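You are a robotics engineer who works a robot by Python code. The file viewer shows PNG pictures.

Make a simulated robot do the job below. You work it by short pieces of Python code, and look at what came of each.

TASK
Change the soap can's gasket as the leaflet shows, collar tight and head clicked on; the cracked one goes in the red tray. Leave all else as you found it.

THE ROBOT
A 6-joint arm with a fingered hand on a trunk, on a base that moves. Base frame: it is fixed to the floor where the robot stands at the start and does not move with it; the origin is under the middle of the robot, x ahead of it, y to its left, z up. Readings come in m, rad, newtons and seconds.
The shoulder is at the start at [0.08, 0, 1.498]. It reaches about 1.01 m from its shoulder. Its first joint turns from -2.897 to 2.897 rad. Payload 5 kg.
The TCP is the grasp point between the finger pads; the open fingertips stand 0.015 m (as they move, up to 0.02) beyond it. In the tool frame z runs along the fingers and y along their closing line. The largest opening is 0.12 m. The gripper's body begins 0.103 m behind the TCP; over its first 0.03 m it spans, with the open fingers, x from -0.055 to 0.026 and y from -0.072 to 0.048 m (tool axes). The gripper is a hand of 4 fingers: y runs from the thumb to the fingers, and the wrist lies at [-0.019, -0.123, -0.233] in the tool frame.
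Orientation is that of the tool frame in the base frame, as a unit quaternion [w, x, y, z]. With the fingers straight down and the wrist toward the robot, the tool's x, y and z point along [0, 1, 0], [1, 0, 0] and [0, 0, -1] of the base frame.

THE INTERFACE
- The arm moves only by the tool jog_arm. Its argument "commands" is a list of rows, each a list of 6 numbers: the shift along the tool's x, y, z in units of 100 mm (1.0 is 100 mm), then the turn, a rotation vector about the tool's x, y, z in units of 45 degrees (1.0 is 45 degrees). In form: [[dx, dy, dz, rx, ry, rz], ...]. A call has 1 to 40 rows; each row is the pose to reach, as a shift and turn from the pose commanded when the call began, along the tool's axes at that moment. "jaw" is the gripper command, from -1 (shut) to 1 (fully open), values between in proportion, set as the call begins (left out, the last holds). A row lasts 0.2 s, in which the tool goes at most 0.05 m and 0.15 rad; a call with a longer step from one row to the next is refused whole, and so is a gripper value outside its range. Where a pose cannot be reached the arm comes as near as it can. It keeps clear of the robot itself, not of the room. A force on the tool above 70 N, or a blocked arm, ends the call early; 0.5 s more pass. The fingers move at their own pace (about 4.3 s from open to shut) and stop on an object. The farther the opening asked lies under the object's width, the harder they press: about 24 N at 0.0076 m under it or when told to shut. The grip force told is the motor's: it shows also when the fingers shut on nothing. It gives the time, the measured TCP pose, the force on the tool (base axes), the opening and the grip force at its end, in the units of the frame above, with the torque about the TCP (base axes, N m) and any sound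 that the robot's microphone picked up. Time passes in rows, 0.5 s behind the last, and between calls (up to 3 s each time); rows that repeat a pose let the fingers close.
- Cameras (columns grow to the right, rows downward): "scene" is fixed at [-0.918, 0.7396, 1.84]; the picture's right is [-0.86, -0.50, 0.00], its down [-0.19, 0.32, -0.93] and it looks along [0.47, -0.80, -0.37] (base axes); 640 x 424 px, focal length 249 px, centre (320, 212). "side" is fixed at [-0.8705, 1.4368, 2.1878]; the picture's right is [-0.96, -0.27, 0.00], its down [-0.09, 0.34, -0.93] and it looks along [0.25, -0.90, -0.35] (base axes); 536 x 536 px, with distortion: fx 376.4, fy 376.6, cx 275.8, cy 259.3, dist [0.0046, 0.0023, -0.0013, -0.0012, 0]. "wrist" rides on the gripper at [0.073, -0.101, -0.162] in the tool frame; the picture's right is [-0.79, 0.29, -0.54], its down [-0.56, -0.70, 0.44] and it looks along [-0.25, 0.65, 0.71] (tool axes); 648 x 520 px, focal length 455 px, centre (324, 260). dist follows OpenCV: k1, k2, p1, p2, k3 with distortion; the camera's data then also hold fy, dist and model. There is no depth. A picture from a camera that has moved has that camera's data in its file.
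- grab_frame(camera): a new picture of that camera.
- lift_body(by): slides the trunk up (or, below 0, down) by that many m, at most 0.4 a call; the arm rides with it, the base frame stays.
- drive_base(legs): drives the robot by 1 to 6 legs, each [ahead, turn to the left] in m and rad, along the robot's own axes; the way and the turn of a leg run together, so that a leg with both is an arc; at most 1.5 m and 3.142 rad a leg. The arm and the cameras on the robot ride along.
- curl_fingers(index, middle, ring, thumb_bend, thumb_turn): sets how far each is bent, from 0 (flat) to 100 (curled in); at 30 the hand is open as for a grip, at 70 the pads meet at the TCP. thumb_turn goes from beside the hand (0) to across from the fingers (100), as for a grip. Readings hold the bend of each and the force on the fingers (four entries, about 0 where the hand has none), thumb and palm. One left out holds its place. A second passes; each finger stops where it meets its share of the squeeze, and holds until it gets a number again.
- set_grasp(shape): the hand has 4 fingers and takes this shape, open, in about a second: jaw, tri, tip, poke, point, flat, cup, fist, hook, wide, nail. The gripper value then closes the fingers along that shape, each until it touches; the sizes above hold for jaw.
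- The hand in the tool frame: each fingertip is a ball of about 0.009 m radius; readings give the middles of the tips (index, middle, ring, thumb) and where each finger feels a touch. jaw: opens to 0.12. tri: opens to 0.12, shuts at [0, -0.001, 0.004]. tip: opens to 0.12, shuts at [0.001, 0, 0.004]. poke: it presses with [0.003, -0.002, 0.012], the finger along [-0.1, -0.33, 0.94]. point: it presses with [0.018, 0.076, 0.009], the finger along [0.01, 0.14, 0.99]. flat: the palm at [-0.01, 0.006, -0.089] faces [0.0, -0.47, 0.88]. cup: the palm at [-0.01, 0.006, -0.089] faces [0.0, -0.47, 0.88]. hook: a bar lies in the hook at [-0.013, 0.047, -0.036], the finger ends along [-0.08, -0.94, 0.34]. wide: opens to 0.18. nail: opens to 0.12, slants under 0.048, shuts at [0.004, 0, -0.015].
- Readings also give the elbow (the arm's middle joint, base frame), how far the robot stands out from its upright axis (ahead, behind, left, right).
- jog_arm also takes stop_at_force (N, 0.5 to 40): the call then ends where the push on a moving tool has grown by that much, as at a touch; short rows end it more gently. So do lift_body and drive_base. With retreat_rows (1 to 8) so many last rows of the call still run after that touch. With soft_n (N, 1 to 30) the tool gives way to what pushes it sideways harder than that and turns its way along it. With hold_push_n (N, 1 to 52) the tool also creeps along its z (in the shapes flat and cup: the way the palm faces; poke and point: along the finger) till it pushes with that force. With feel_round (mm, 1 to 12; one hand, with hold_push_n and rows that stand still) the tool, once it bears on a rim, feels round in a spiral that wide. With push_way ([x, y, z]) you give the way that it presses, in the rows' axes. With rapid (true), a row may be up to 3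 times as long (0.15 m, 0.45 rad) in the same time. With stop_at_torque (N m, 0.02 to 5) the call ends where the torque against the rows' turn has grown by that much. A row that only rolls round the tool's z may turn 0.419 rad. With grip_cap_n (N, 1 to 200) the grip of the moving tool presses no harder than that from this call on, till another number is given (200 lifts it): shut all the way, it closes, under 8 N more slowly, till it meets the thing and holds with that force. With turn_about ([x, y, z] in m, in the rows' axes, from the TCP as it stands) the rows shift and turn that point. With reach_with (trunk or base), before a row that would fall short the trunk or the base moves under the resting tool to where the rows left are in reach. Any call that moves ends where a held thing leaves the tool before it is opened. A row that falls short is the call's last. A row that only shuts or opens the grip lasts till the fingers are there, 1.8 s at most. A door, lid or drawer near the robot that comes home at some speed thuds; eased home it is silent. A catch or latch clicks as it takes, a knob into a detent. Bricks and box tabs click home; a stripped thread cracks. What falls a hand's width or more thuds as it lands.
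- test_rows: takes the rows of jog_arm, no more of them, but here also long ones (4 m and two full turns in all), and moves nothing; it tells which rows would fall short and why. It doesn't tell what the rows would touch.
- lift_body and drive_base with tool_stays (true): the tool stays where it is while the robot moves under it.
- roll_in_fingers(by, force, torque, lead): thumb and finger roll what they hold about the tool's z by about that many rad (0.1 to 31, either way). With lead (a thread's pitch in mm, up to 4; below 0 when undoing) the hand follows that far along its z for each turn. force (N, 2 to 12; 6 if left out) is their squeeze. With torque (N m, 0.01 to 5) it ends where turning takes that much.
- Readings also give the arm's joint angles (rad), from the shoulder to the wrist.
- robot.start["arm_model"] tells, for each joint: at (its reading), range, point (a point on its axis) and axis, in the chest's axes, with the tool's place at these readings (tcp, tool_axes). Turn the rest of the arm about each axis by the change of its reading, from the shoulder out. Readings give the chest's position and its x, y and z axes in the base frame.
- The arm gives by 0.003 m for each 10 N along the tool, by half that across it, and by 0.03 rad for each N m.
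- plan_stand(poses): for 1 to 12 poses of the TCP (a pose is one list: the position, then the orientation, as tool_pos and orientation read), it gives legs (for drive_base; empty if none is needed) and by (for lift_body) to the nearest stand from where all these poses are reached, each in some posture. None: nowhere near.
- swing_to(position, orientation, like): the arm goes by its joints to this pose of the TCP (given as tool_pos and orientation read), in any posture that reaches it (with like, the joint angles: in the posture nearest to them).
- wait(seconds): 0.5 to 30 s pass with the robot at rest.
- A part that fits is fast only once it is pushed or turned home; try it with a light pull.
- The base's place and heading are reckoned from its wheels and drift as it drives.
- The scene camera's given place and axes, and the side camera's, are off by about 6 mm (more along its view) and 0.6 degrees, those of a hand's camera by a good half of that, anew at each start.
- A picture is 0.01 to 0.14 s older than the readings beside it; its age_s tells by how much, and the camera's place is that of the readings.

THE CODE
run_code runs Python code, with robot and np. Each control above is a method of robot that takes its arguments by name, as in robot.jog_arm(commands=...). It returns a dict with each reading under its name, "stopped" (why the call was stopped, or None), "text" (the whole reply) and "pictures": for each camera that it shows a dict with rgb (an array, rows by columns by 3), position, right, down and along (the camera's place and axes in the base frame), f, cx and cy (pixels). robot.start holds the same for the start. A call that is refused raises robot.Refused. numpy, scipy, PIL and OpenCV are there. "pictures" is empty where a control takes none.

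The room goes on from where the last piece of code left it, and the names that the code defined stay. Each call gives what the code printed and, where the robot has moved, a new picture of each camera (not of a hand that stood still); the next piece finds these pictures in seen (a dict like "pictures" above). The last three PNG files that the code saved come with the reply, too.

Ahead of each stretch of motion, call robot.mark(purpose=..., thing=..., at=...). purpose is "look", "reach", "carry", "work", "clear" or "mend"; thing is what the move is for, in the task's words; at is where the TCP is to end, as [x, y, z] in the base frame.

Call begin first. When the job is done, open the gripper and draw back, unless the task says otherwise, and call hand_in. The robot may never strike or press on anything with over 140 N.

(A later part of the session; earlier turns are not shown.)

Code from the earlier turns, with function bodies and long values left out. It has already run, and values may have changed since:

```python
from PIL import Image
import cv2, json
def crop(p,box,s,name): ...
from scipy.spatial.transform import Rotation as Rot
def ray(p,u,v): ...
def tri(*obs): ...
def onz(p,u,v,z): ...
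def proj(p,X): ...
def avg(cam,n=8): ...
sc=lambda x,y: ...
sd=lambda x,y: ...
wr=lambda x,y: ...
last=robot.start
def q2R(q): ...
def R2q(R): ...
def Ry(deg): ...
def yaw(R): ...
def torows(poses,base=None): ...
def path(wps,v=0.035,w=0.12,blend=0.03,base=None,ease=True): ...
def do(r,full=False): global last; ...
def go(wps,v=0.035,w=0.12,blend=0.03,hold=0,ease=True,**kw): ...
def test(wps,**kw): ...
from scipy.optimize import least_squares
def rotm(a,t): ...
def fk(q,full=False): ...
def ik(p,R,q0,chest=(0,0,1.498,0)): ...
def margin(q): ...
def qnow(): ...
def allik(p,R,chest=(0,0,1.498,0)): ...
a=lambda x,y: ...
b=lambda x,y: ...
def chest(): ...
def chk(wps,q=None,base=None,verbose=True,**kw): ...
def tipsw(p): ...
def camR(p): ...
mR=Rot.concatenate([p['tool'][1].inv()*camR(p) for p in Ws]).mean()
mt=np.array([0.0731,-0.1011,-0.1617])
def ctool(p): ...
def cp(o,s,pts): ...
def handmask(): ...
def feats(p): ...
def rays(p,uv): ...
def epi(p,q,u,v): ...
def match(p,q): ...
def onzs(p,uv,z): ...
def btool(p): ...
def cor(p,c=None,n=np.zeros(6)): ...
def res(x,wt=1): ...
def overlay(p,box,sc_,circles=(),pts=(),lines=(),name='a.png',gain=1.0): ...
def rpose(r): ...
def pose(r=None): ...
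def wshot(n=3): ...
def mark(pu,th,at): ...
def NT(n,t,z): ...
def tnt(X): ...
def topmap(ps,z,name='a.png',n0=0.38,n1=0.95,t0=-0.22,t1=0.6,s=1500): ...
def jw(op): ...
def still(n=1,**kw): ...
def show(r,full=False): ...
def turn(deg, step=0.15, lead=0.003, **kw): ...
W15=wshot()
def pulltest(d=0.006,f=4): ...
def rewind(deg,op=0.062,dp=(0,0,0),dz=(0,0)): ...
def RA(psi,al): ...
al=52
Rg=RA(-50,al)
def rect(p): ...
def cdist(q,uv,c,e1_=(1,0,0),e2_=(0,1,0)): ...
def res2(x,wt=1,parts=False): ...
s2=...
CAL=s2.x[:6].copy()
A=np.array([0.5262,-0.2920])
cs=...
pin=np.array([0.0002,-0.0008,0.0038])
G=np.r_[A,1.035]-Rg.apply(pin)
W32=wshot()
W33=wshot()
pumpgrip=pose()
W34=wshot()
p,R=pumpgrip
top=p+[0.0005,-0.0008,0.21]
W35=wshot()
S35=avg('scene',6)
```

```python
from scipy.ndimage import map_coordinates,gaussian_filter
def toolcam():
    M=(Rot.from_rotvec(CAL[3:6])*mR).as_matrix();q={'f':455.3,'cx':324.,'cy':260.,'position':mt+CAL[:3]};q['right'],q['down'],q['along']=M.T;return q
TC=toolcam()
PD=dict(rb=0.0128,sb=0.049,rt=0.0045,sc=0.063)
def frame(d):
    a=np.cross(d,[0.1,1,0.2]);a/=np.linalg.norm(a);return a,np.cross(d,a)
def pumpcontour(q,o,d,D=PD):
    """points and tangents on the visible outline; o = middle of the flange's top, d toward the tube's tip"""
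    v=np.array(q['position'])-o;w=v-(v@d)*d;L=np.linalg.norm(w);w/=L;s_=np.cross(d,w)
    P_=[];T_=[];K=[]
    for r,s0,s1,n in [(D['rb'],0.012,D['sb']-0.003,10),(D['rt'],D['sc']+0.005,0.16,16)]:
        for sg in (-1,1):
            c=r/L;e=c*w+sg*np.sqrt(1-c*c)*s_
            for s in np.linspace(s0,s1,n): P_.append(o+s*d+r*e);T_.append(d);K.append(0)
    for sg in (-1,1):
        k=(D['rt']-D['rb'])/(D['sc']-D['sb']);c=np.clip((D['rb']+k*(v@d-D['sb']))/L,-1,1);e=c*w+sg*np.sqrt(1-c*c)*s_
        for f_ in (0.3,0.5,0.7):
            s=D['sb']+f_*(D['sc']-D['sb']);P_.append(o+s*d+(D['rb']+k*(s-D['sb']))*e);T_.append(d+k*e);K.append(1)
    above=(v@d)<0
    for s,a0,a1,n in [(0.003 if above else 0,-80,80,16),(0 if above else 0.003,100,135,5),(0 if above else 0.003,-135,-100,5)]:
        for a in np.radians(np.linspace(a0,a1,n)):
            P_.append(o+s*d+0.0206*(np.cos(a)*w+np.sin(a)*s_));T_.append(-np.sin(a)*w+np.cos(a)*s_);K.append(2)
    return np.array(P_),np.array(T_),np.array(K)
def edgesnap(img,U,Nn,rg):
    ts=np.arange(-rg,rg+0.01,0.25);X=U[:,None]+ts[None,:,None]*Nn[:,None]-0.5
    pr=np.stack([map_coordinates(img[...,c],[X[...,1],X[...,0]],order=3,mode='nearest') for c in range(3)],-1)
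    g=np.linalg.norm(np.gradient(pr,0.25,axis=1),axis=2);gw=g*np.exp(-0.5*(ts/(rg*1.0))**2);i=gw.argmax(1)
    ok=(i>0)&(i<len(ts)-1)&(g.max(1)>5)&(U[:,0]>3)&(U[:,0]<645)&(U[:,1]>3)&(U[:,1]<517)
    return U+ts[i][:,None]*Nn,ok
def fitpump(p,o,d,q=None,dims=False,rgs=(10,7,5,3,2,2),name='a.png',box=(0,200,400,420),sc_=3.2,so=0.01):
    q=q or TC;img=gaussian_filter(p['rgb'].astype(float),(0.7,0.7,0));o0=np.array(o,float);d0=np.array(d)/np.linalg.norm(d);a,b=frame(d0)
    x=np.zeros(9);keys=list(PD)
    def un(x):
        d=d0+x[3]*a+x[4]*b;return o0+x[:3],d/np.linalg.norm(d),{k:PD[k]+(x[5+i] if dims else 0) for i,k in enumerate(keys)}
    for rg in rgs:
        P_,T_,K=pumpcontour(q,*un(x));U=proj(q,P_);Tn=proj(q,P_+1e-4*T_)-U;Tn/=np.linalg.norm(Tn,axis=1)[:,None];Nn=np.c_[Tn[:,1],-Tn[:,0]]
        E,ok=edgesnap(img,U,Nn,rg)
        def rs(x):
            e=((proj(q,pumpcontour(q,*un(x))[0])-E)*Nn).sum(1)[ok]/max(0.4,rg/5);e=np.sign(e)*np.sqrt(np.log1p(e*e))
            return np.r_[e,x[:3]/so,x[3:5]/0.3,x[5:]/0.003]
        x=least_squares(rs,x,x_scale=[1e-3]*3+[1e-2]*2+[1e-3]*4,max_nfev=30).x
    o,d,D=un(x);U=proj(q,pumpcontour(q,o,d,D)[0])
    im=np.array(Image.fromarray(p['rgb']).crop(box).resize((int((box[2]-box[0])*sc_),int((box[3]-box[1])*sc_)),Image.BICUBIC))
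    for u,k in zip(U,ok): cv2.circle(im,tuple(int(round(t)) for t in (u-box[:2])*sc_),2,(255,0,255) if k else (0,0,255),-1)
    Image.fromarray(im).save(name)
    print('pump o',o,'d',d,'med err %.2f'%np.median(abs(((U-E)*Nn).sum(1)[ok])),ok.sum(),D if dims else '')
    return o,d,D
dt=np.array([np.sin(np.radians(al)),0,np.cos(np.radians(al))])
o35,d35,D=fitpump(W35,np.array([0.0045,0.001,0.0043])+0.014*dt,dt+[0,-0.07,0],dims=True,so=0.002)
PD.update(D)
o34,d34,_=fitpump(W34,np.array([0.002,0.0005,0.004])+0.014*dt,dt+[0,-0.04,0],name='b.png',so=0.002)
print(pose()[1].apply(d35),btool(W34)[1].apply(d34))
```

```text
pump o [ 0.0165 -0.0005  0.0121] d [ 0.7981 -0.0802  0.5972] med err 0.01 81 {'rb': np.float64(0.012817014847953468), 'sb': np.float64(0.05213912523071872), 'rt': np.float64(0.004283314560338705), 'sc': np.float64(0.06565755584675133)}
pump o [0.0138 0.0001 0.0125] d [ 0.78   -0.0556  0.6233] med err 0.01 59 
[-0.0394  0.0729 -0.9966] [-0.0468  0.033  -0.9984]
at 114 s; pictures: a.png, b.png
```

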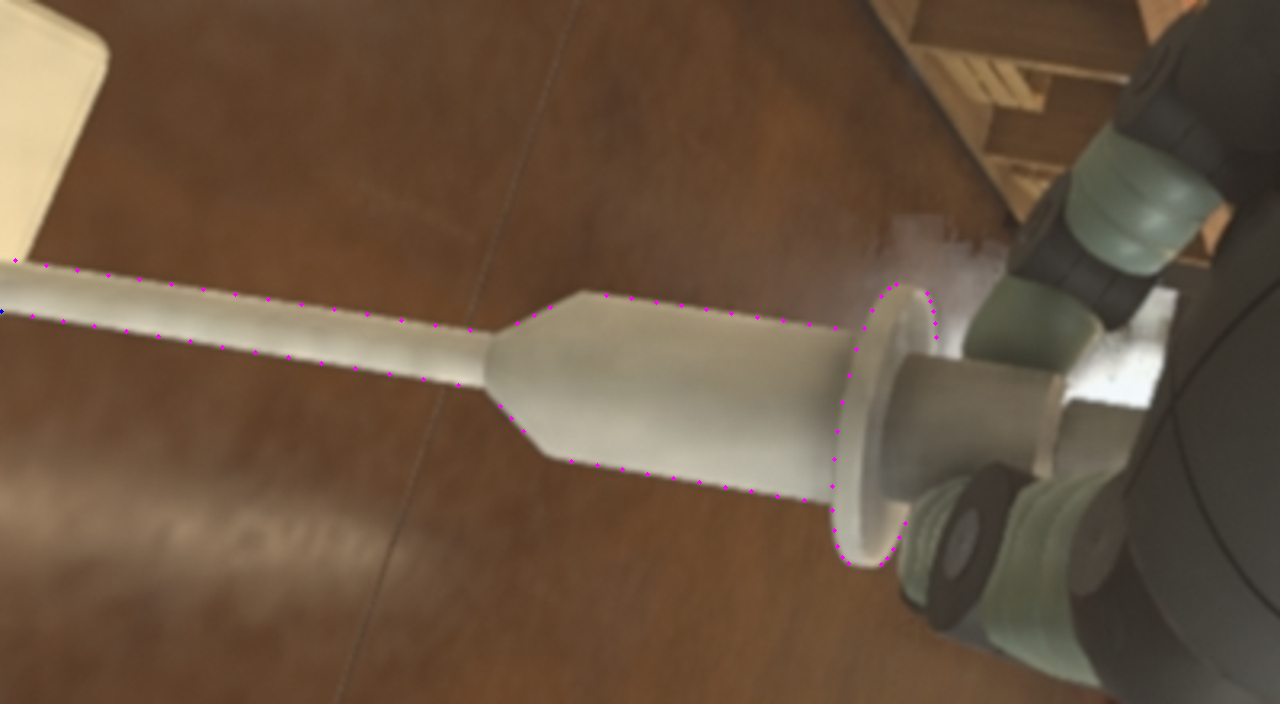

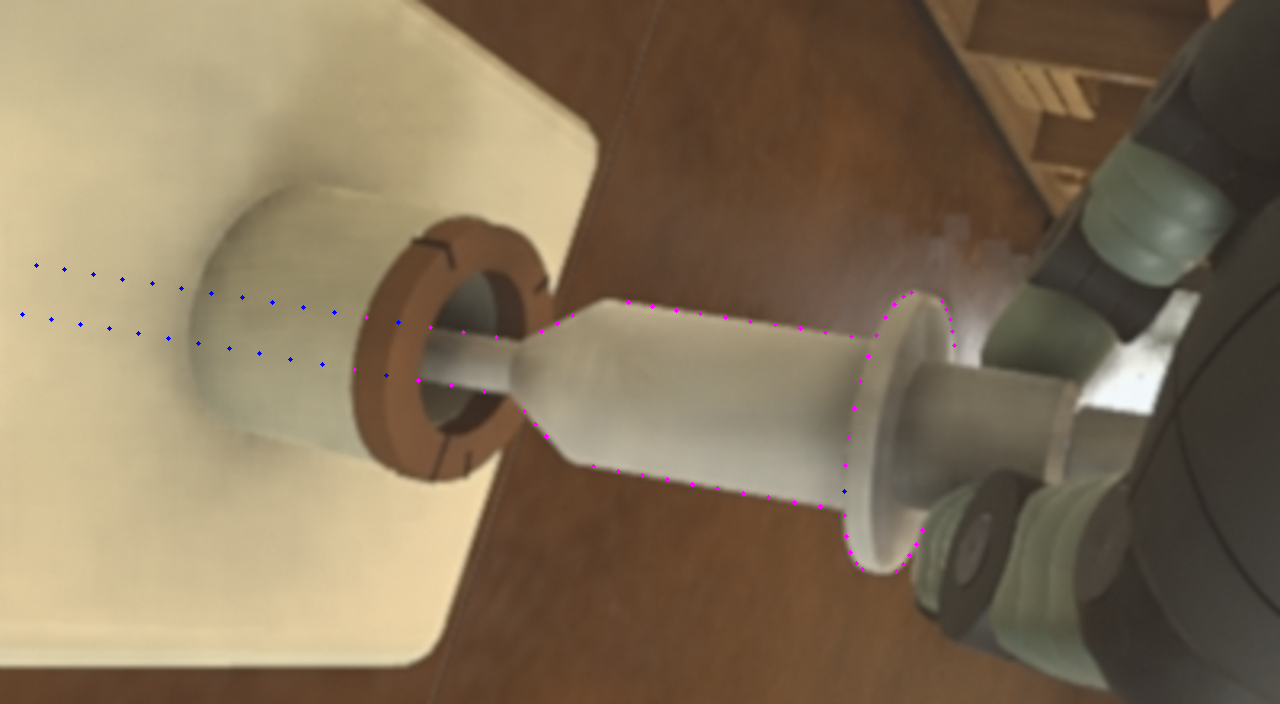

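```python
ZT=0.822
def align(dtool,dw,yw):
    return Rot.align_vectors([dw,yw],[dtool,[0,1,0]],weights=[1e4,1])[0]
def dirv(h,pitch): h,pitch=np.radians([h,pitch]);return np.array([np.cos(h)*np.cos(pitch),np.sin(h)*np.cos(pitch),-np.sin(pitch)])
hd=-30
Rl=align(d35,dirv(hd,5.3),dirv(hd-90,0));Pl=NT(0.553,0.277,ZT+0.0208)-Rl.apply(o35)
p,R=pose()
def sl(Ra,Rb,s): return Ra*Rot.from_rotvec((Ra.inv()*Rb).as_rotvec()*s)
wps=[(NT(0.57,0.12,1.24),sl(R,Rl,0.3)),(Pl+[0,0,0.17],sl(R,Rl,0.95)),(Pl+[0,0,0.03],Rl)]
m,_=chk(wps,v=0.03,w=0.1,blend=0.06)
for pp,RR in path(wps,v=0.03,w=0.1,blend=0.06)[::2]: print(tnt(pp),tnt(pp+RR.apply(o35+0.19*d35)))
if m>0.1:
    mark('carry','pump',Pl)
    go(wps,v=0.03,w=0.1,blend=0.06,grip_cap_n=10)
    W36=wshot()
    o36,d36,_=fitpump(W36,o35,d35,so=0.003)
    p,R=pose();print(tnt(p+R.apply(o36)),R.apply(d36),tnt(p+R.apply(o36+0.18*d36)))
    D=avg('side',6);crop(D,(50,335,120,405),14,'b.png')
```

```text
rows 25 min margin 0.17 q end [-0.0736  0.0355  1.3846 -0.8387 -1.4063  2.4143]
[ 0.5999 -0.0435  1.2479] [ 0.5923 -0.0305  1.0381]
[0.591  0.005  1.2456] [0.6095 0.0295 1.0374]
[0.5803 0.0631 1.2427] [0.6307 0.0981 1.0415]
[0.5708 0.1127 1.231 ] [0.6531 0.1543 1.0419]
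[0.5636 0.1465 1.2026] [0.6769 0.1904 1.0308]
[0.5576 0.1725 1.166 ] [0.6993 0.2139 1.0161]
[0.5516 0.1986 1.1294] [0.7177 0.2329 1.005 ]
[0.5456 0.2246 1.0928] [0.7311 0.2475 0.9963]
[0.5396 0.2506 1.0562] [0.7388 0.2582 0.9892]
[0.5347 0.2717 1.0153] [0.7407 0.2636 0.9736]
[0.5327 0.2801 0.9633] [0.7405 0.2627 0.9352]
[0.5327 0.2802 0.9042] [0.7408 0.2585 0.882 ]
[0.5327 0.2802 0.8745] [0.7408 0.2564 0.8552]
t 119.8 stop  
  pos [0.5997 0.0425 0.8744] yaw -124.6 z [ 0.4266 -0.3016 -0.8527] F [-0.6, -0.3, 0.1] M [0.01, 0.01, 0.02] open 0.0174 gf 10.2 ff [8.6, 0.0, 0.1, 0.1, 8.6, 0.0]
   {'touch': [[0.0002, 0.0122, 0.0055], None, None, [-0.0004, -0.0104, 0.0024]]}
pump o [0.0125 0.0009 0.0142] d [ 0.7567 -0.0229  0.6534] med err 0.25 83 
[0.5492 0.2762 0.8689] [ 0.8246 -0.5421 -0.162 ] [0.7243 0.2468 0.8397]
at 120 s; pictures: scene, wrist, side, a.png, b.png
```

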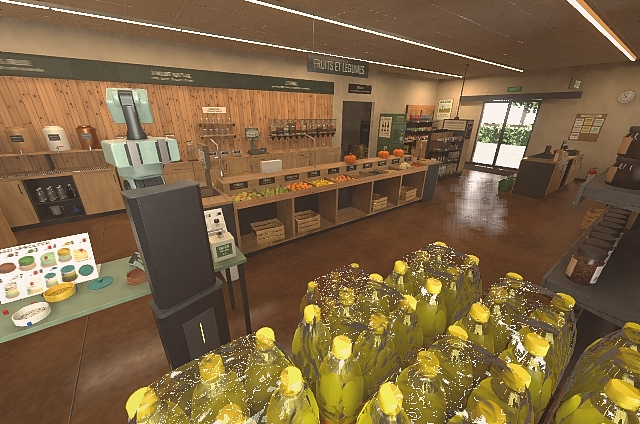

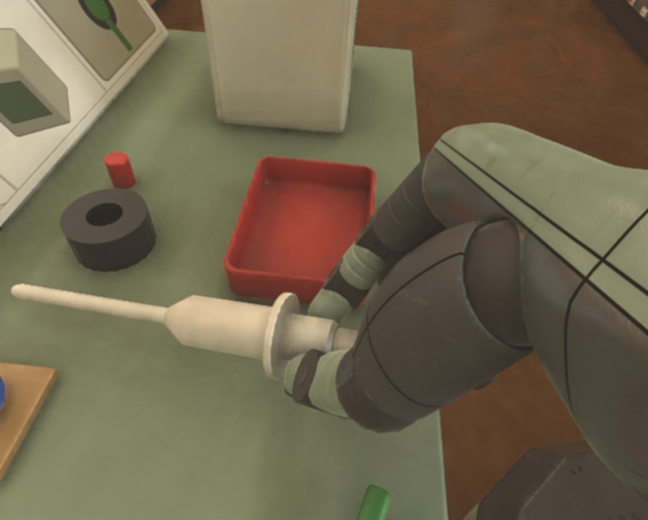

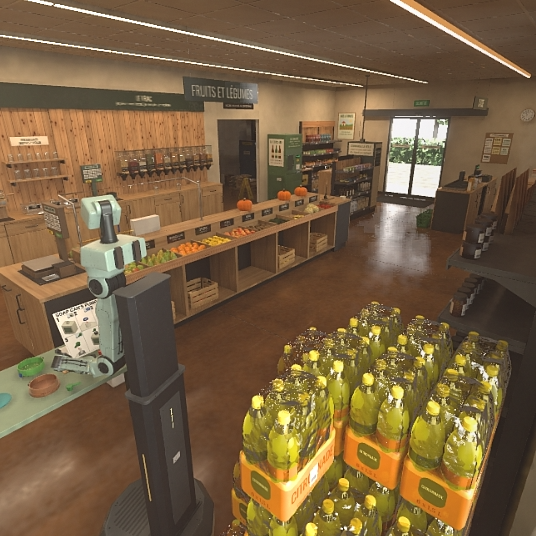

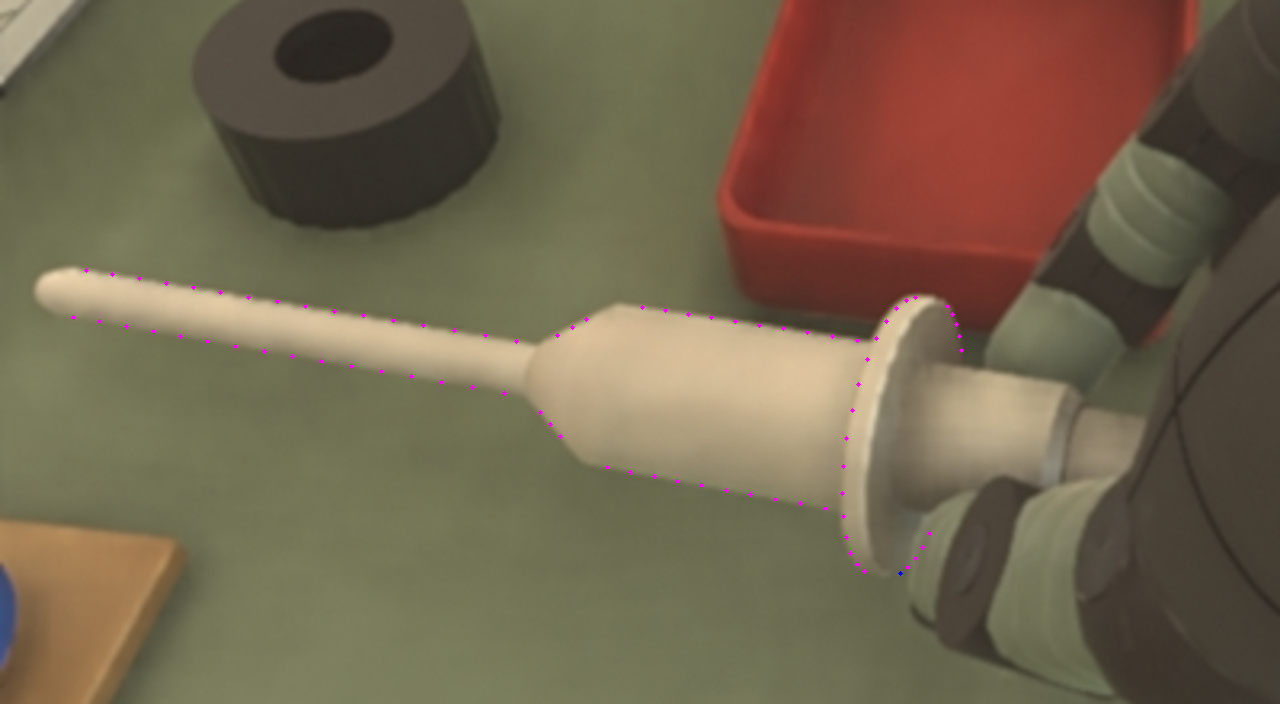

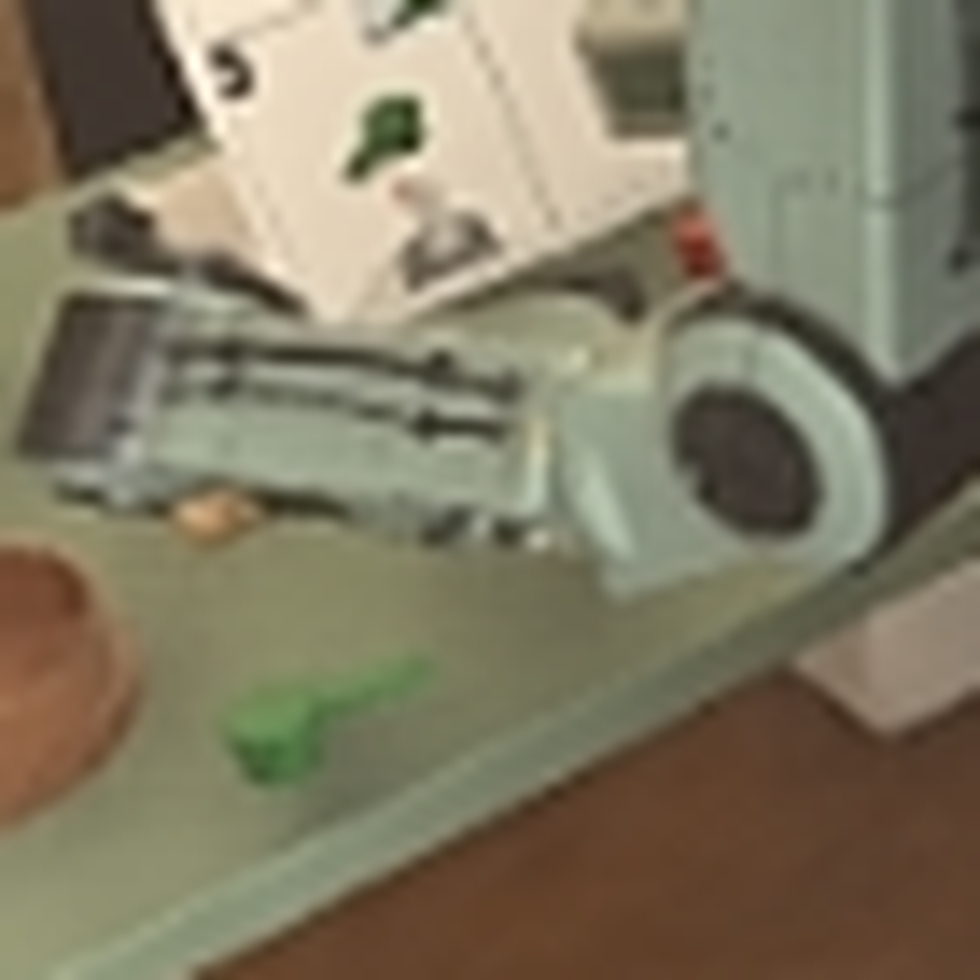

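```python
hd=-31
Rl=align(d36,dirv(hd,6.0),dirv(hd-90,0));Pl=NT(0.552,0.277,ZT+0.0208)-Rl.apply(o36)
print(Pl)
mark('carry','pump',Pl)
go([(Pl+[0,0,0.008],Rl),(Pl-[0,0,0.006],Rl)],v=0.003,w=0.02,blend=0.002,ease=False,stop_at_force=2.5)
W37=wshot()
o37,d37,_=fitpump(W37,o36,d36,so=0.003)
p,R=pose();print(tnt(p+R.apply(o37)),R.apply(d37),tnt(p+R.apply(o37+0.163*d37)))
```

```text
[0.6017 0.0416 0.8473]
t 123.0 stop stopped in row 12: the force on the tool changed by as much as was asked; the commanded pose now lies on the r 
  pos [0.6025 0.0413 0.8426] yaw -122.4 z [ 0.4812 -0.3064 -0.8213] F [-0.1, 0.2, 1.2] M [-0.01, -0.08, 0.04] open 0.0174 gf 10.3 ff [8.8, 0.0, 0.0, 0.1, 8.9, 0.0]
   {'touch': [[0.0023, 0.0124, 0.0049], None, None, [0.0011, -0.01, 0.0027]]}
pump o [0.012  0.0051 0.0168] d [ 0.7946 -0.0681  0.6034] med err 0.48 62 
[0.553  0.2727 0.8357] [ 0.8783 -0.4763 -0.0424] [0.7153 0.2593 0.8287]
at 123 s; pictures: scene, wrist, side, a.png
```

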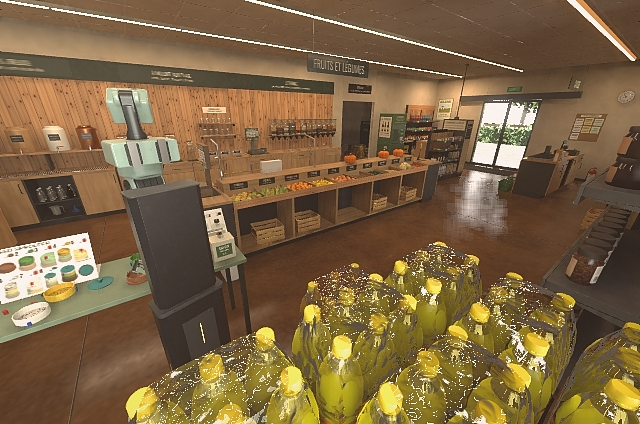

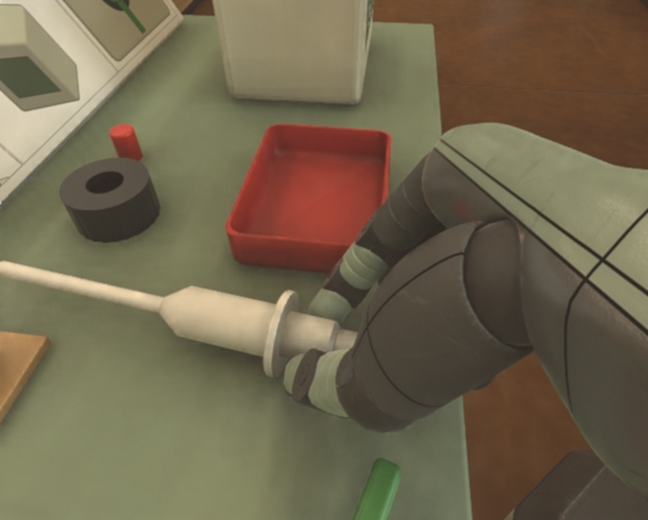

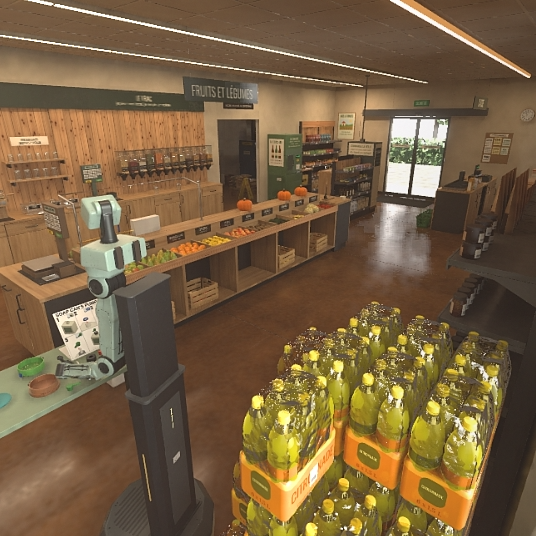

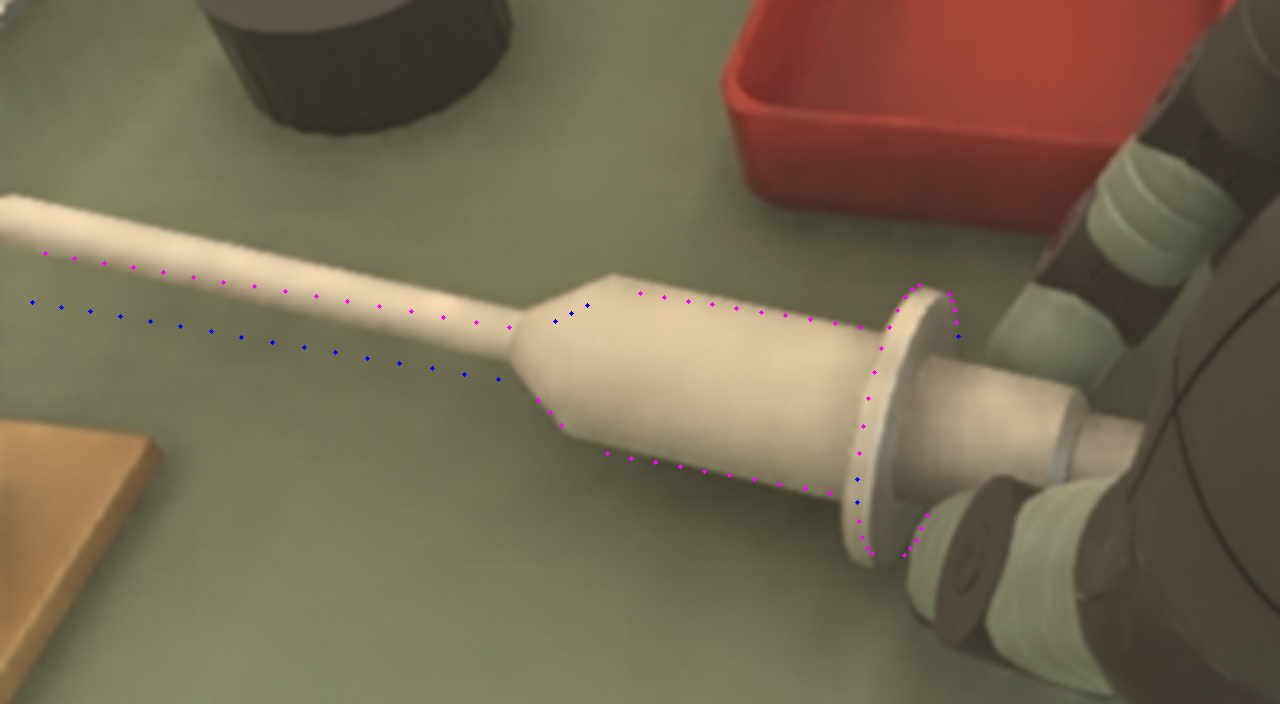

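```python
o37,d37,_=fitpump(W37,o36+[0.002,0,-0.001],np.array([0.84,-0.023,0.54]),so=0.003,rgs=(8,6,5,3,2,2),name='b.png')
p,R=pose();print(tnt(p+R.apply(o37)),R.apply(d37),tnt(p+R.apply(o37+0.163*d37)))
pumpplace=pose()
mark('clear','pump',p+[0,0,0.08])
still(2,jaw=jw(0.027))
W38=wshot()
crop(W38,(0,200,400,420),3.2,'a.png')
```

```text
pump o [0.0137 0.0009 0.0129] d [ 0.8163 -0.0165  0.5773] med err 0.21 83 
[0.5529 0.2769 0.8399] [ 0.8532 -0.5215 -0.0086] [0.7144 0.2552 0.8385]
t 124.7 stop  
  pos [0.6027 0.0413 0.8423] yaw -122.4 z [ 0.4796 -0.3061 -0.8224] F [-0.9, 0.0, -0.6] M [0.02, -0.01, 0.0] open 0.0266 gf 0.0 ff [0.0, 0.0, 0.0, 0.0, 0.1, 0.1]
   {'mean force': [0.03, -0.2, 0.42]}
at 125 s; pictures: scene, wrist, side, b.png, a.png
```

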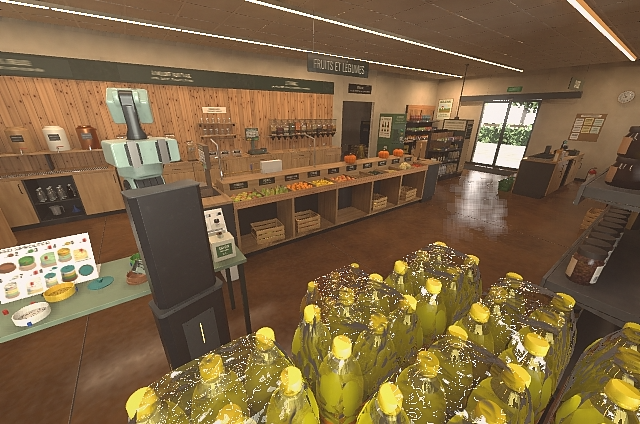

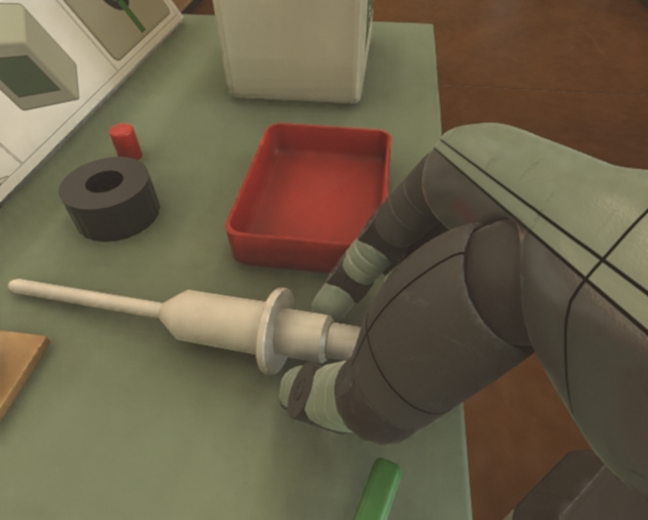

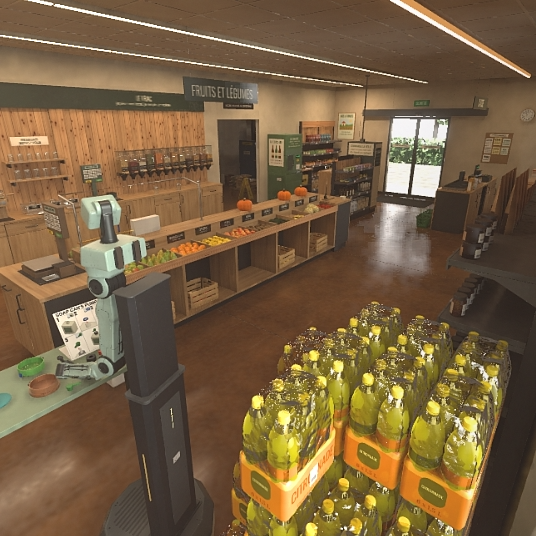

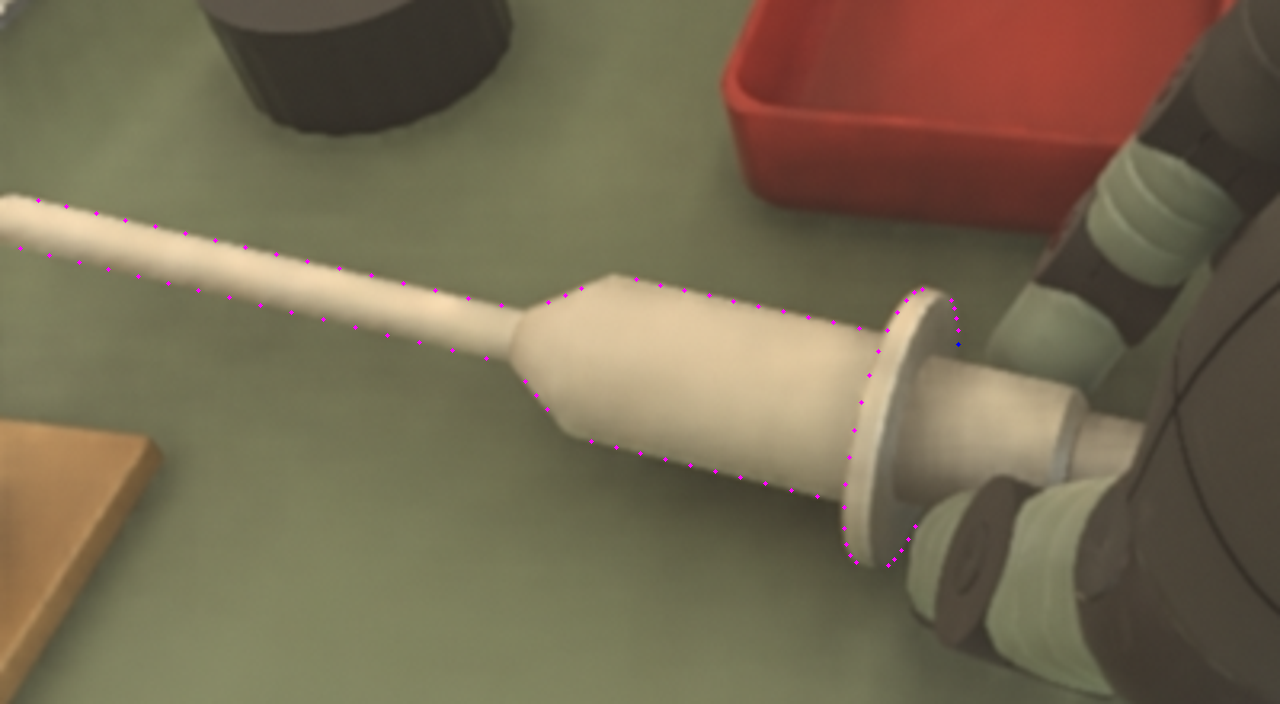

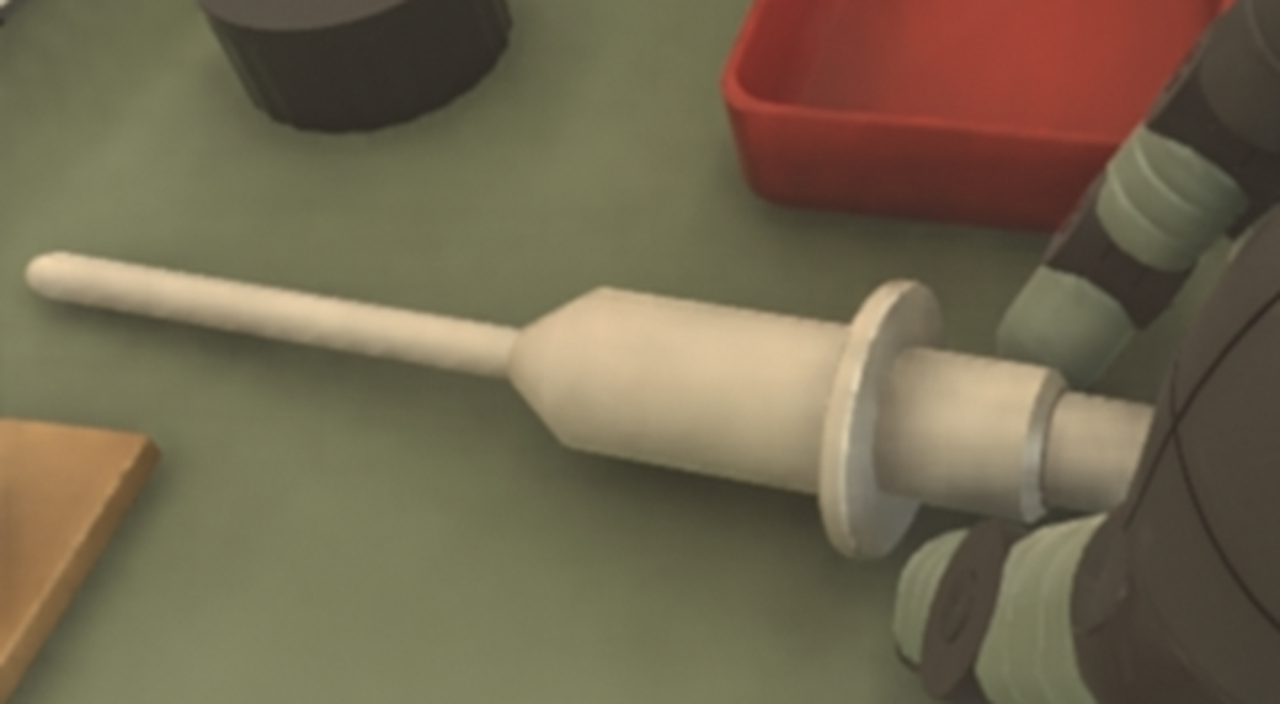

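```python
p,R=pose()
mark('clear','pump',p-R.apply([0,0,0.05])+[0,0,0.05])
go([(p-R.apply([0,0,0.02])+[0,0,0.012],R),(p-R.apply([0,0,0.04])+[0,0,0.07],R)],v=0.018,blend=0.01,jaw=jw(0.045))
W39=wshot()
def RG(psi): return Ry(psi)*Rot.from_euler('x',-1.7,degrees=True)
wps=[(NT(0.54,0.16,1.06),sl(R,RG(-60),0.6)),(NT(0.59,-0.02,1.075),RG(-60)),((*A,1.05),RG(-60))]
m,_=chk(wps)
if m>0.1:
    mark('reach','cracked gasket',(*A,1.018))
    do(robot.set_grasp(shape='tri'))
    go(wps,jaw=jw(0.054),blend=0.04)
    W40=wshot()
    cs=[(*A,1.0168,0.0209),(*A,1.0168,0.0134),(*A,1.0106,0.0209),(*A,0.981,0.0208)]
    overlay(W40,(180,270,380,450),5,cs,name='a.png')
Image.fromarray(W39['rgb']).save('b.png')
```

```text
t 126.8 stop  
  pos [0.5816 0.0547 0.9453] yaw -122.4 z [ 0.4796 -0.3061 -0.8224] F [-0.1, -0.1, 0.4] M [-0.03, 0.01, -0.02] open 0.0429 gf 0.2 ff [0.0, 0.0, 0.1, 0.0, 0.0, 0.1]
rows 15 min margin 0.52 q end [ 0.8671  0.3861  1.5491 -0.0132 -1.2601  0.0199]
t 127.7 stop  
  pos [0.5817 0.0545 0.9453] yaw -122.4 z [ 0.479  -0.3078 -0.8221] F [-0.1, 0.1, -0.5] M [-0.03, 0.01, -0.03] open 0.1129 gf 0.1 ff [0.0, 0.0, 0.0, 0.0, 0.1, 0.1]
t 131.2 stop  
  pos [ 0.5281 -0.2931  1.051 ] yaw -60.1 z [ 0.0198 -0.0278 -0.9994] F [-1.0, -0.2, -0.1] M [-0.01, -0.01, 0.0] open 0.0544 gf 0.2 ff [0.1, 0.0, 0.1, 0.1, 0.1, 0.0]
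at 131 s; pictures: scene, wrist, side, a.png, b.png
```

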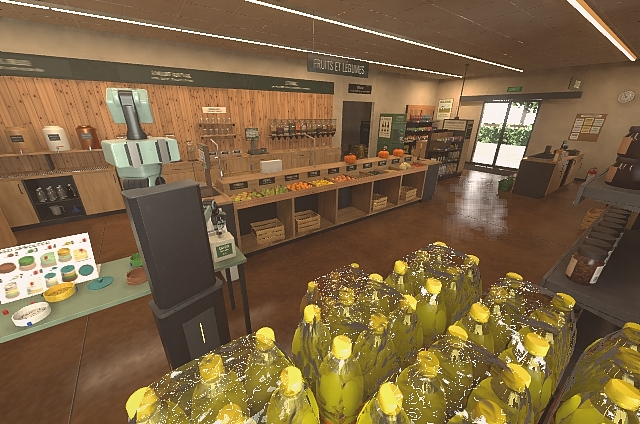

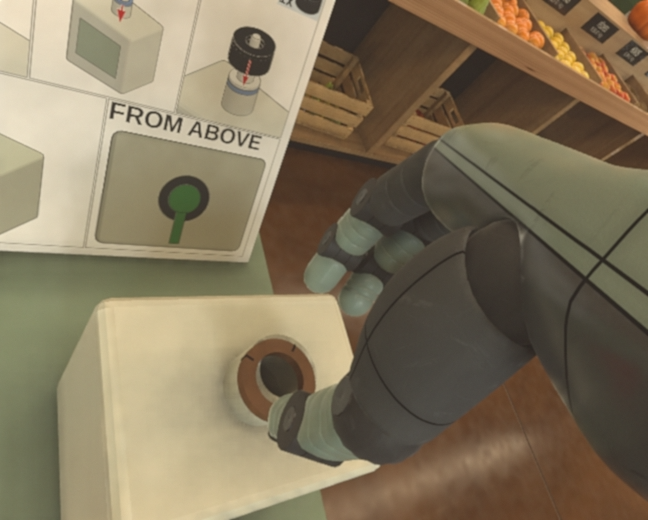

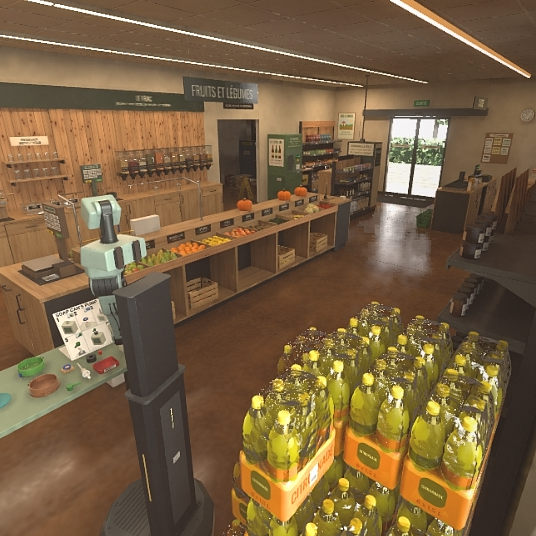

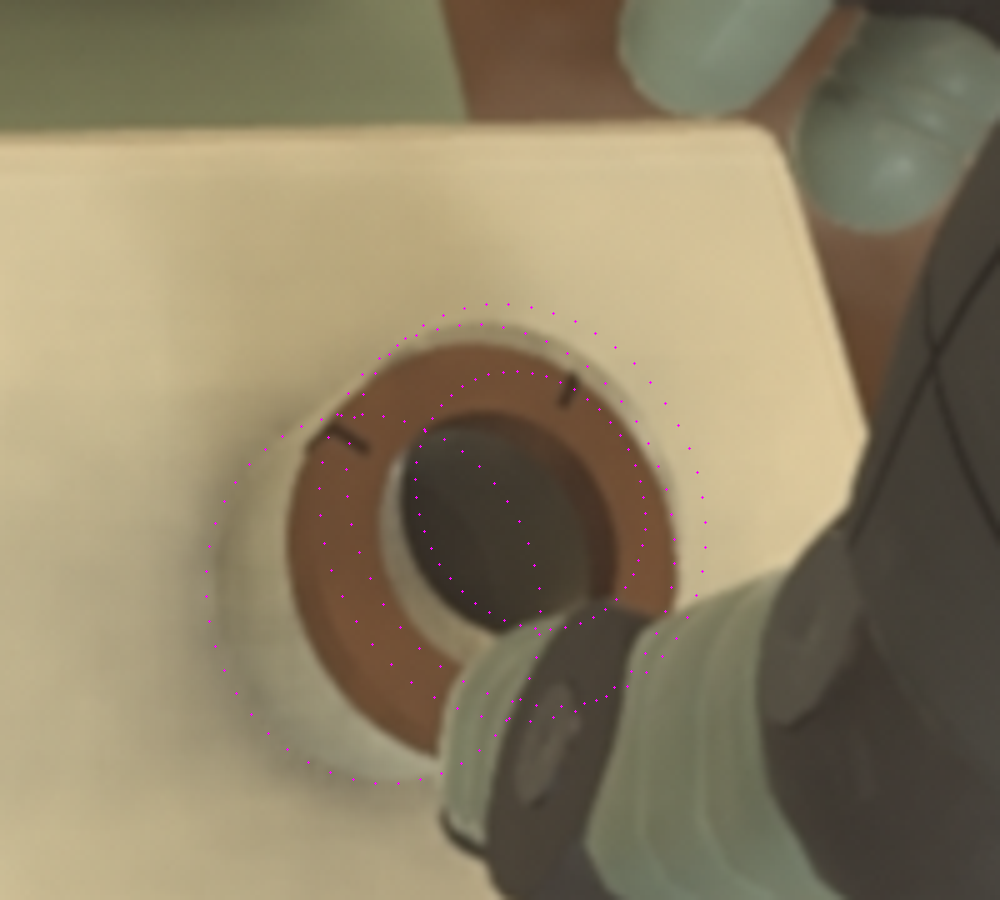

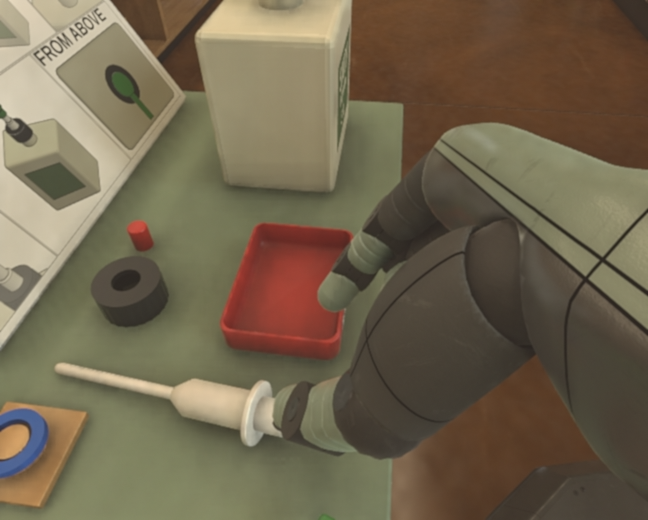

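```python
def fitc(q,obs,x0):
    """obs: list of (uv, z, r); fits the common middle"""
    s=least_squares(lambda x:np.concatenate([cdist(q,uv,(*x,z,r)) for uv,z,r in obs]),x0,x_scale=0.001,loss='soft_l1');return s.x,np.sqrt((s.fun**2).mean())
f40=lambda pts:cp((180,270),5,pts)
c_old=fitc(cor(W40),[(f40([(470,343),(400,360),(560,368),(640,450),(677,570)]),1.0168,0.0209),(f40([(480,410),(420,428),(382,500),(395,590),(450,660),(560,440),(612,530)]),1.0168,0.0134)],A)
c_neck=fitc(cor(W40),[(f40([(490,322),(560,345),(630,405)]),1.0106,0.0209),(f40([(403,480),(415,550),(455,608),(500,632)]),1.0106,0.0138)],A)
print(c_old,c_neck)
Rq=RG(-60);gp=np.array([0,-0.0005,0.004])
T=np.r_[A,1.0143]-Rq.apply(gp)
mark('reach','cracked gasket',T)
go([(T,Rq)],v=0.01,jaw=jw(0.064))
W41=wshot();overlay(W41,(200,250,400,430),5,cs,name='a.png')
if not last['stopped']:
    still(jaw=-1,grip_cap_n=6);print(last['fingertips'])
    W42=wshot();overlay(W42,(200,250,400,430),5,cs,name='b.png')
```

```text
(array([ 0.5246, -0.2859]), np.float64(0.3488490972001878)) (array([ 0.5255, -0.2941]), np.float64(1.0475021597136154))
t 132.6 stop  
  pos [ 0.5244 -0.2913  1.0165] yaw -59.7 z [ 0.0219 -0.0272 -0.9994] F [0.3, 0.1, 0.0] M [0.0, -0.02, 0.01] open 0.0625 gf 0.1 ff [0.0, 0.0, 0.0, 0.0, 0.0, 0.1]
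t 134.5 stop  
  pos [ 0.526  -0.291   1.0178] yaw -59.7 z [ 0.0199 -0.0278 -0.9994] F [-0.6, -1.9, -0.3] M [0.03, 0.0, -0.02] open 0.0357 gf 4.1 ff [3.1, 1.3, 0.1, 0.0, 3.2, 0.0]
   {'mean force': [0.01, -0.43, 0.13], 'touch': [[0.0075, 0.0203, 0.0048], [-0.007, 0.0191, 0.0081], None, [-0.0006, -0.0199, 0.0041]]}
[[0.0102, 0.0258, 0.0048], [-0.0102, 0.0254, 0.004], [-0.0331, -0.0078, -0.0714], [-0.0001, -0.0294, 0.0032]]
at 135 s; pictures: scene, wrist, side, a.png, b.png
```

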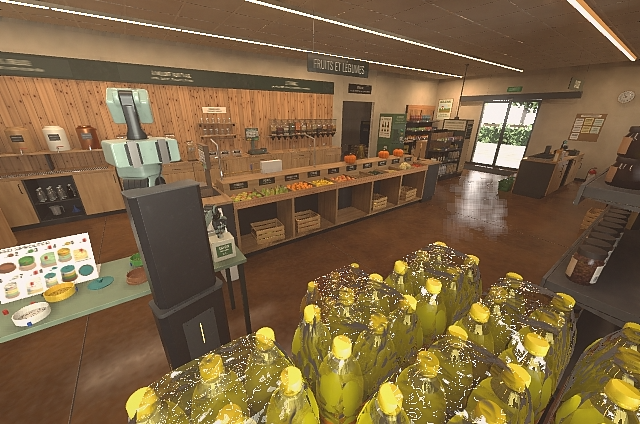

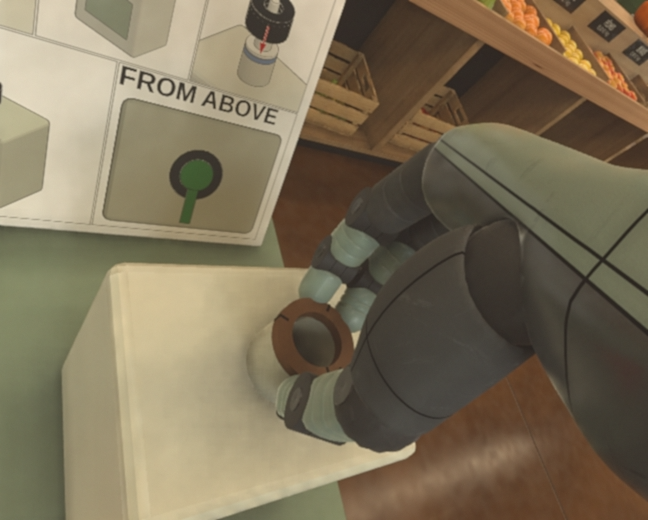

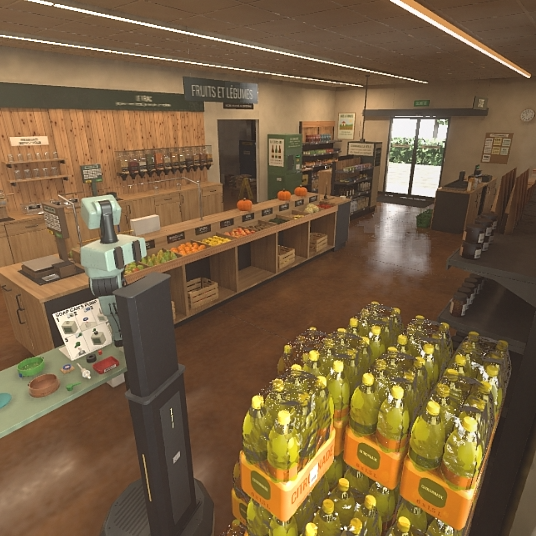

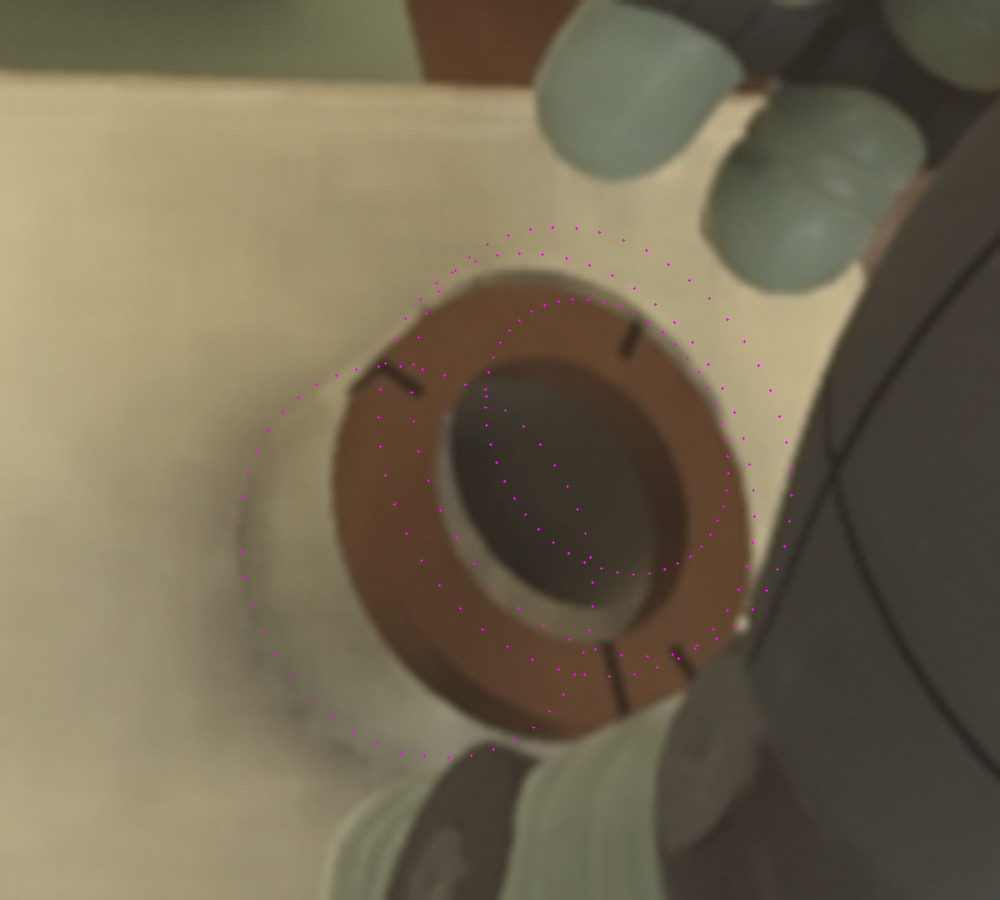

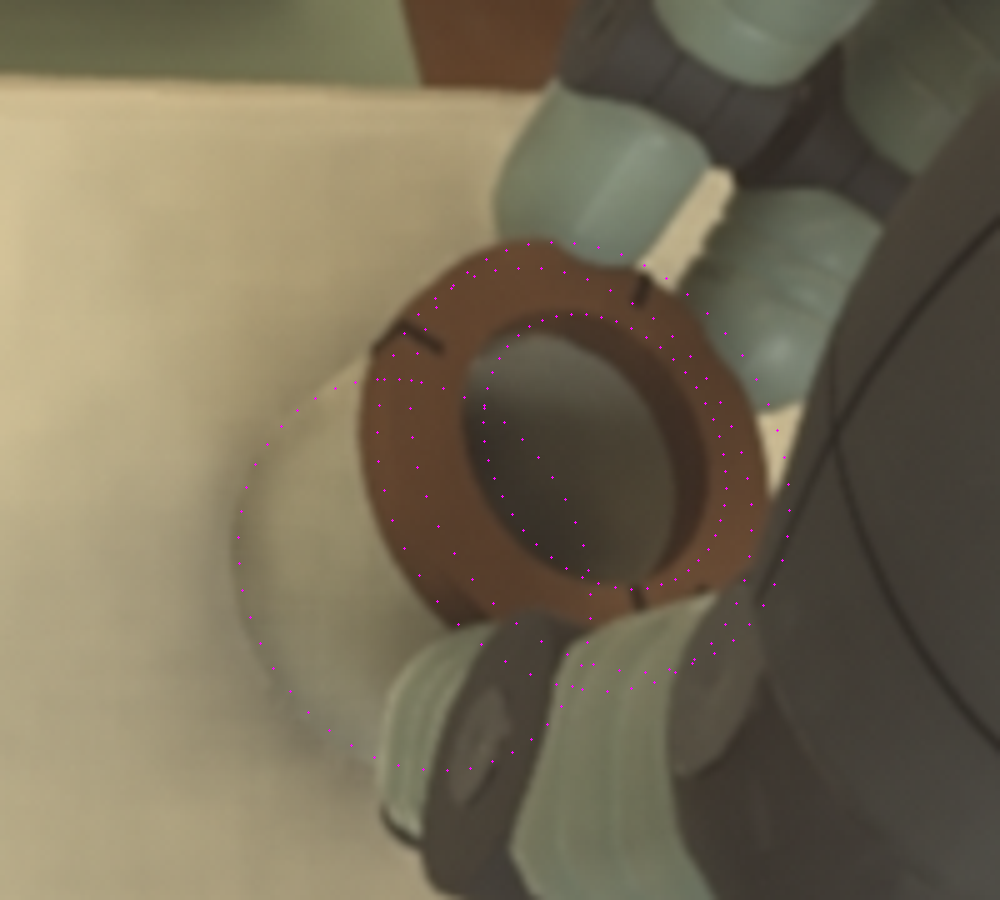

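```python
p,R=pose()
mark('carry','cracked gasket',NT(0.56,0.162,0.838))
go([(p+[0,0,0.025],R)],v=0.005,grip_cap_n=8);print(last['fingertips'])
W43=wshot();overlay(W43,(200,250,400,430),5,cs,name='a.png')
print([tnt(onz(cor(W37),u,v,0.844)) for u,v in [(268,123),(393,130),(226,232)]],[tnt(onz(cor(W15),u,v,0.844)) for u,v in [(103,112),(136,226),(6,236)]])
```

```text
t 136.4 stop  
  pos [ 0.526  -0.2904  1.0432] yaw -59.7 z [ 0.0164 -0.0225 -0.9996] F [0.6, 0.0, 0.2] M [-0.01, 0.0, 0.03] open 0.0356 gf 5.6 ff [3.6, 1.0, 0.1, 0.1, 4.3, 0.1]
   {'touch': [[0.0082, 0.02, 0.0037], [-0.0079, 0.0179, 0.0047], None, [0.0004, -0.0209, 0.0042]]}
[[0.0102, 0.0258, 0.0048], [-0.0115, 0.0239, 0.0043], [-0.0331, -0.0055, -0.0774], [-0.0001, -0.0294, 0.0032]]
[array([0.6013, 0.0985, 0.844 ]), array([0.5088, 0.0967, 0.844 ]), array([0.5985, 0.2171, 0.844 ])] [array([0.5985, 0.2254, 0.844 ]), array([0.5987, 0.1068, 0.844 ]), array([0.5081, 0.1052, 0.844 ])]
at 136 s; pictures: scene, wrist, side, a.png
```

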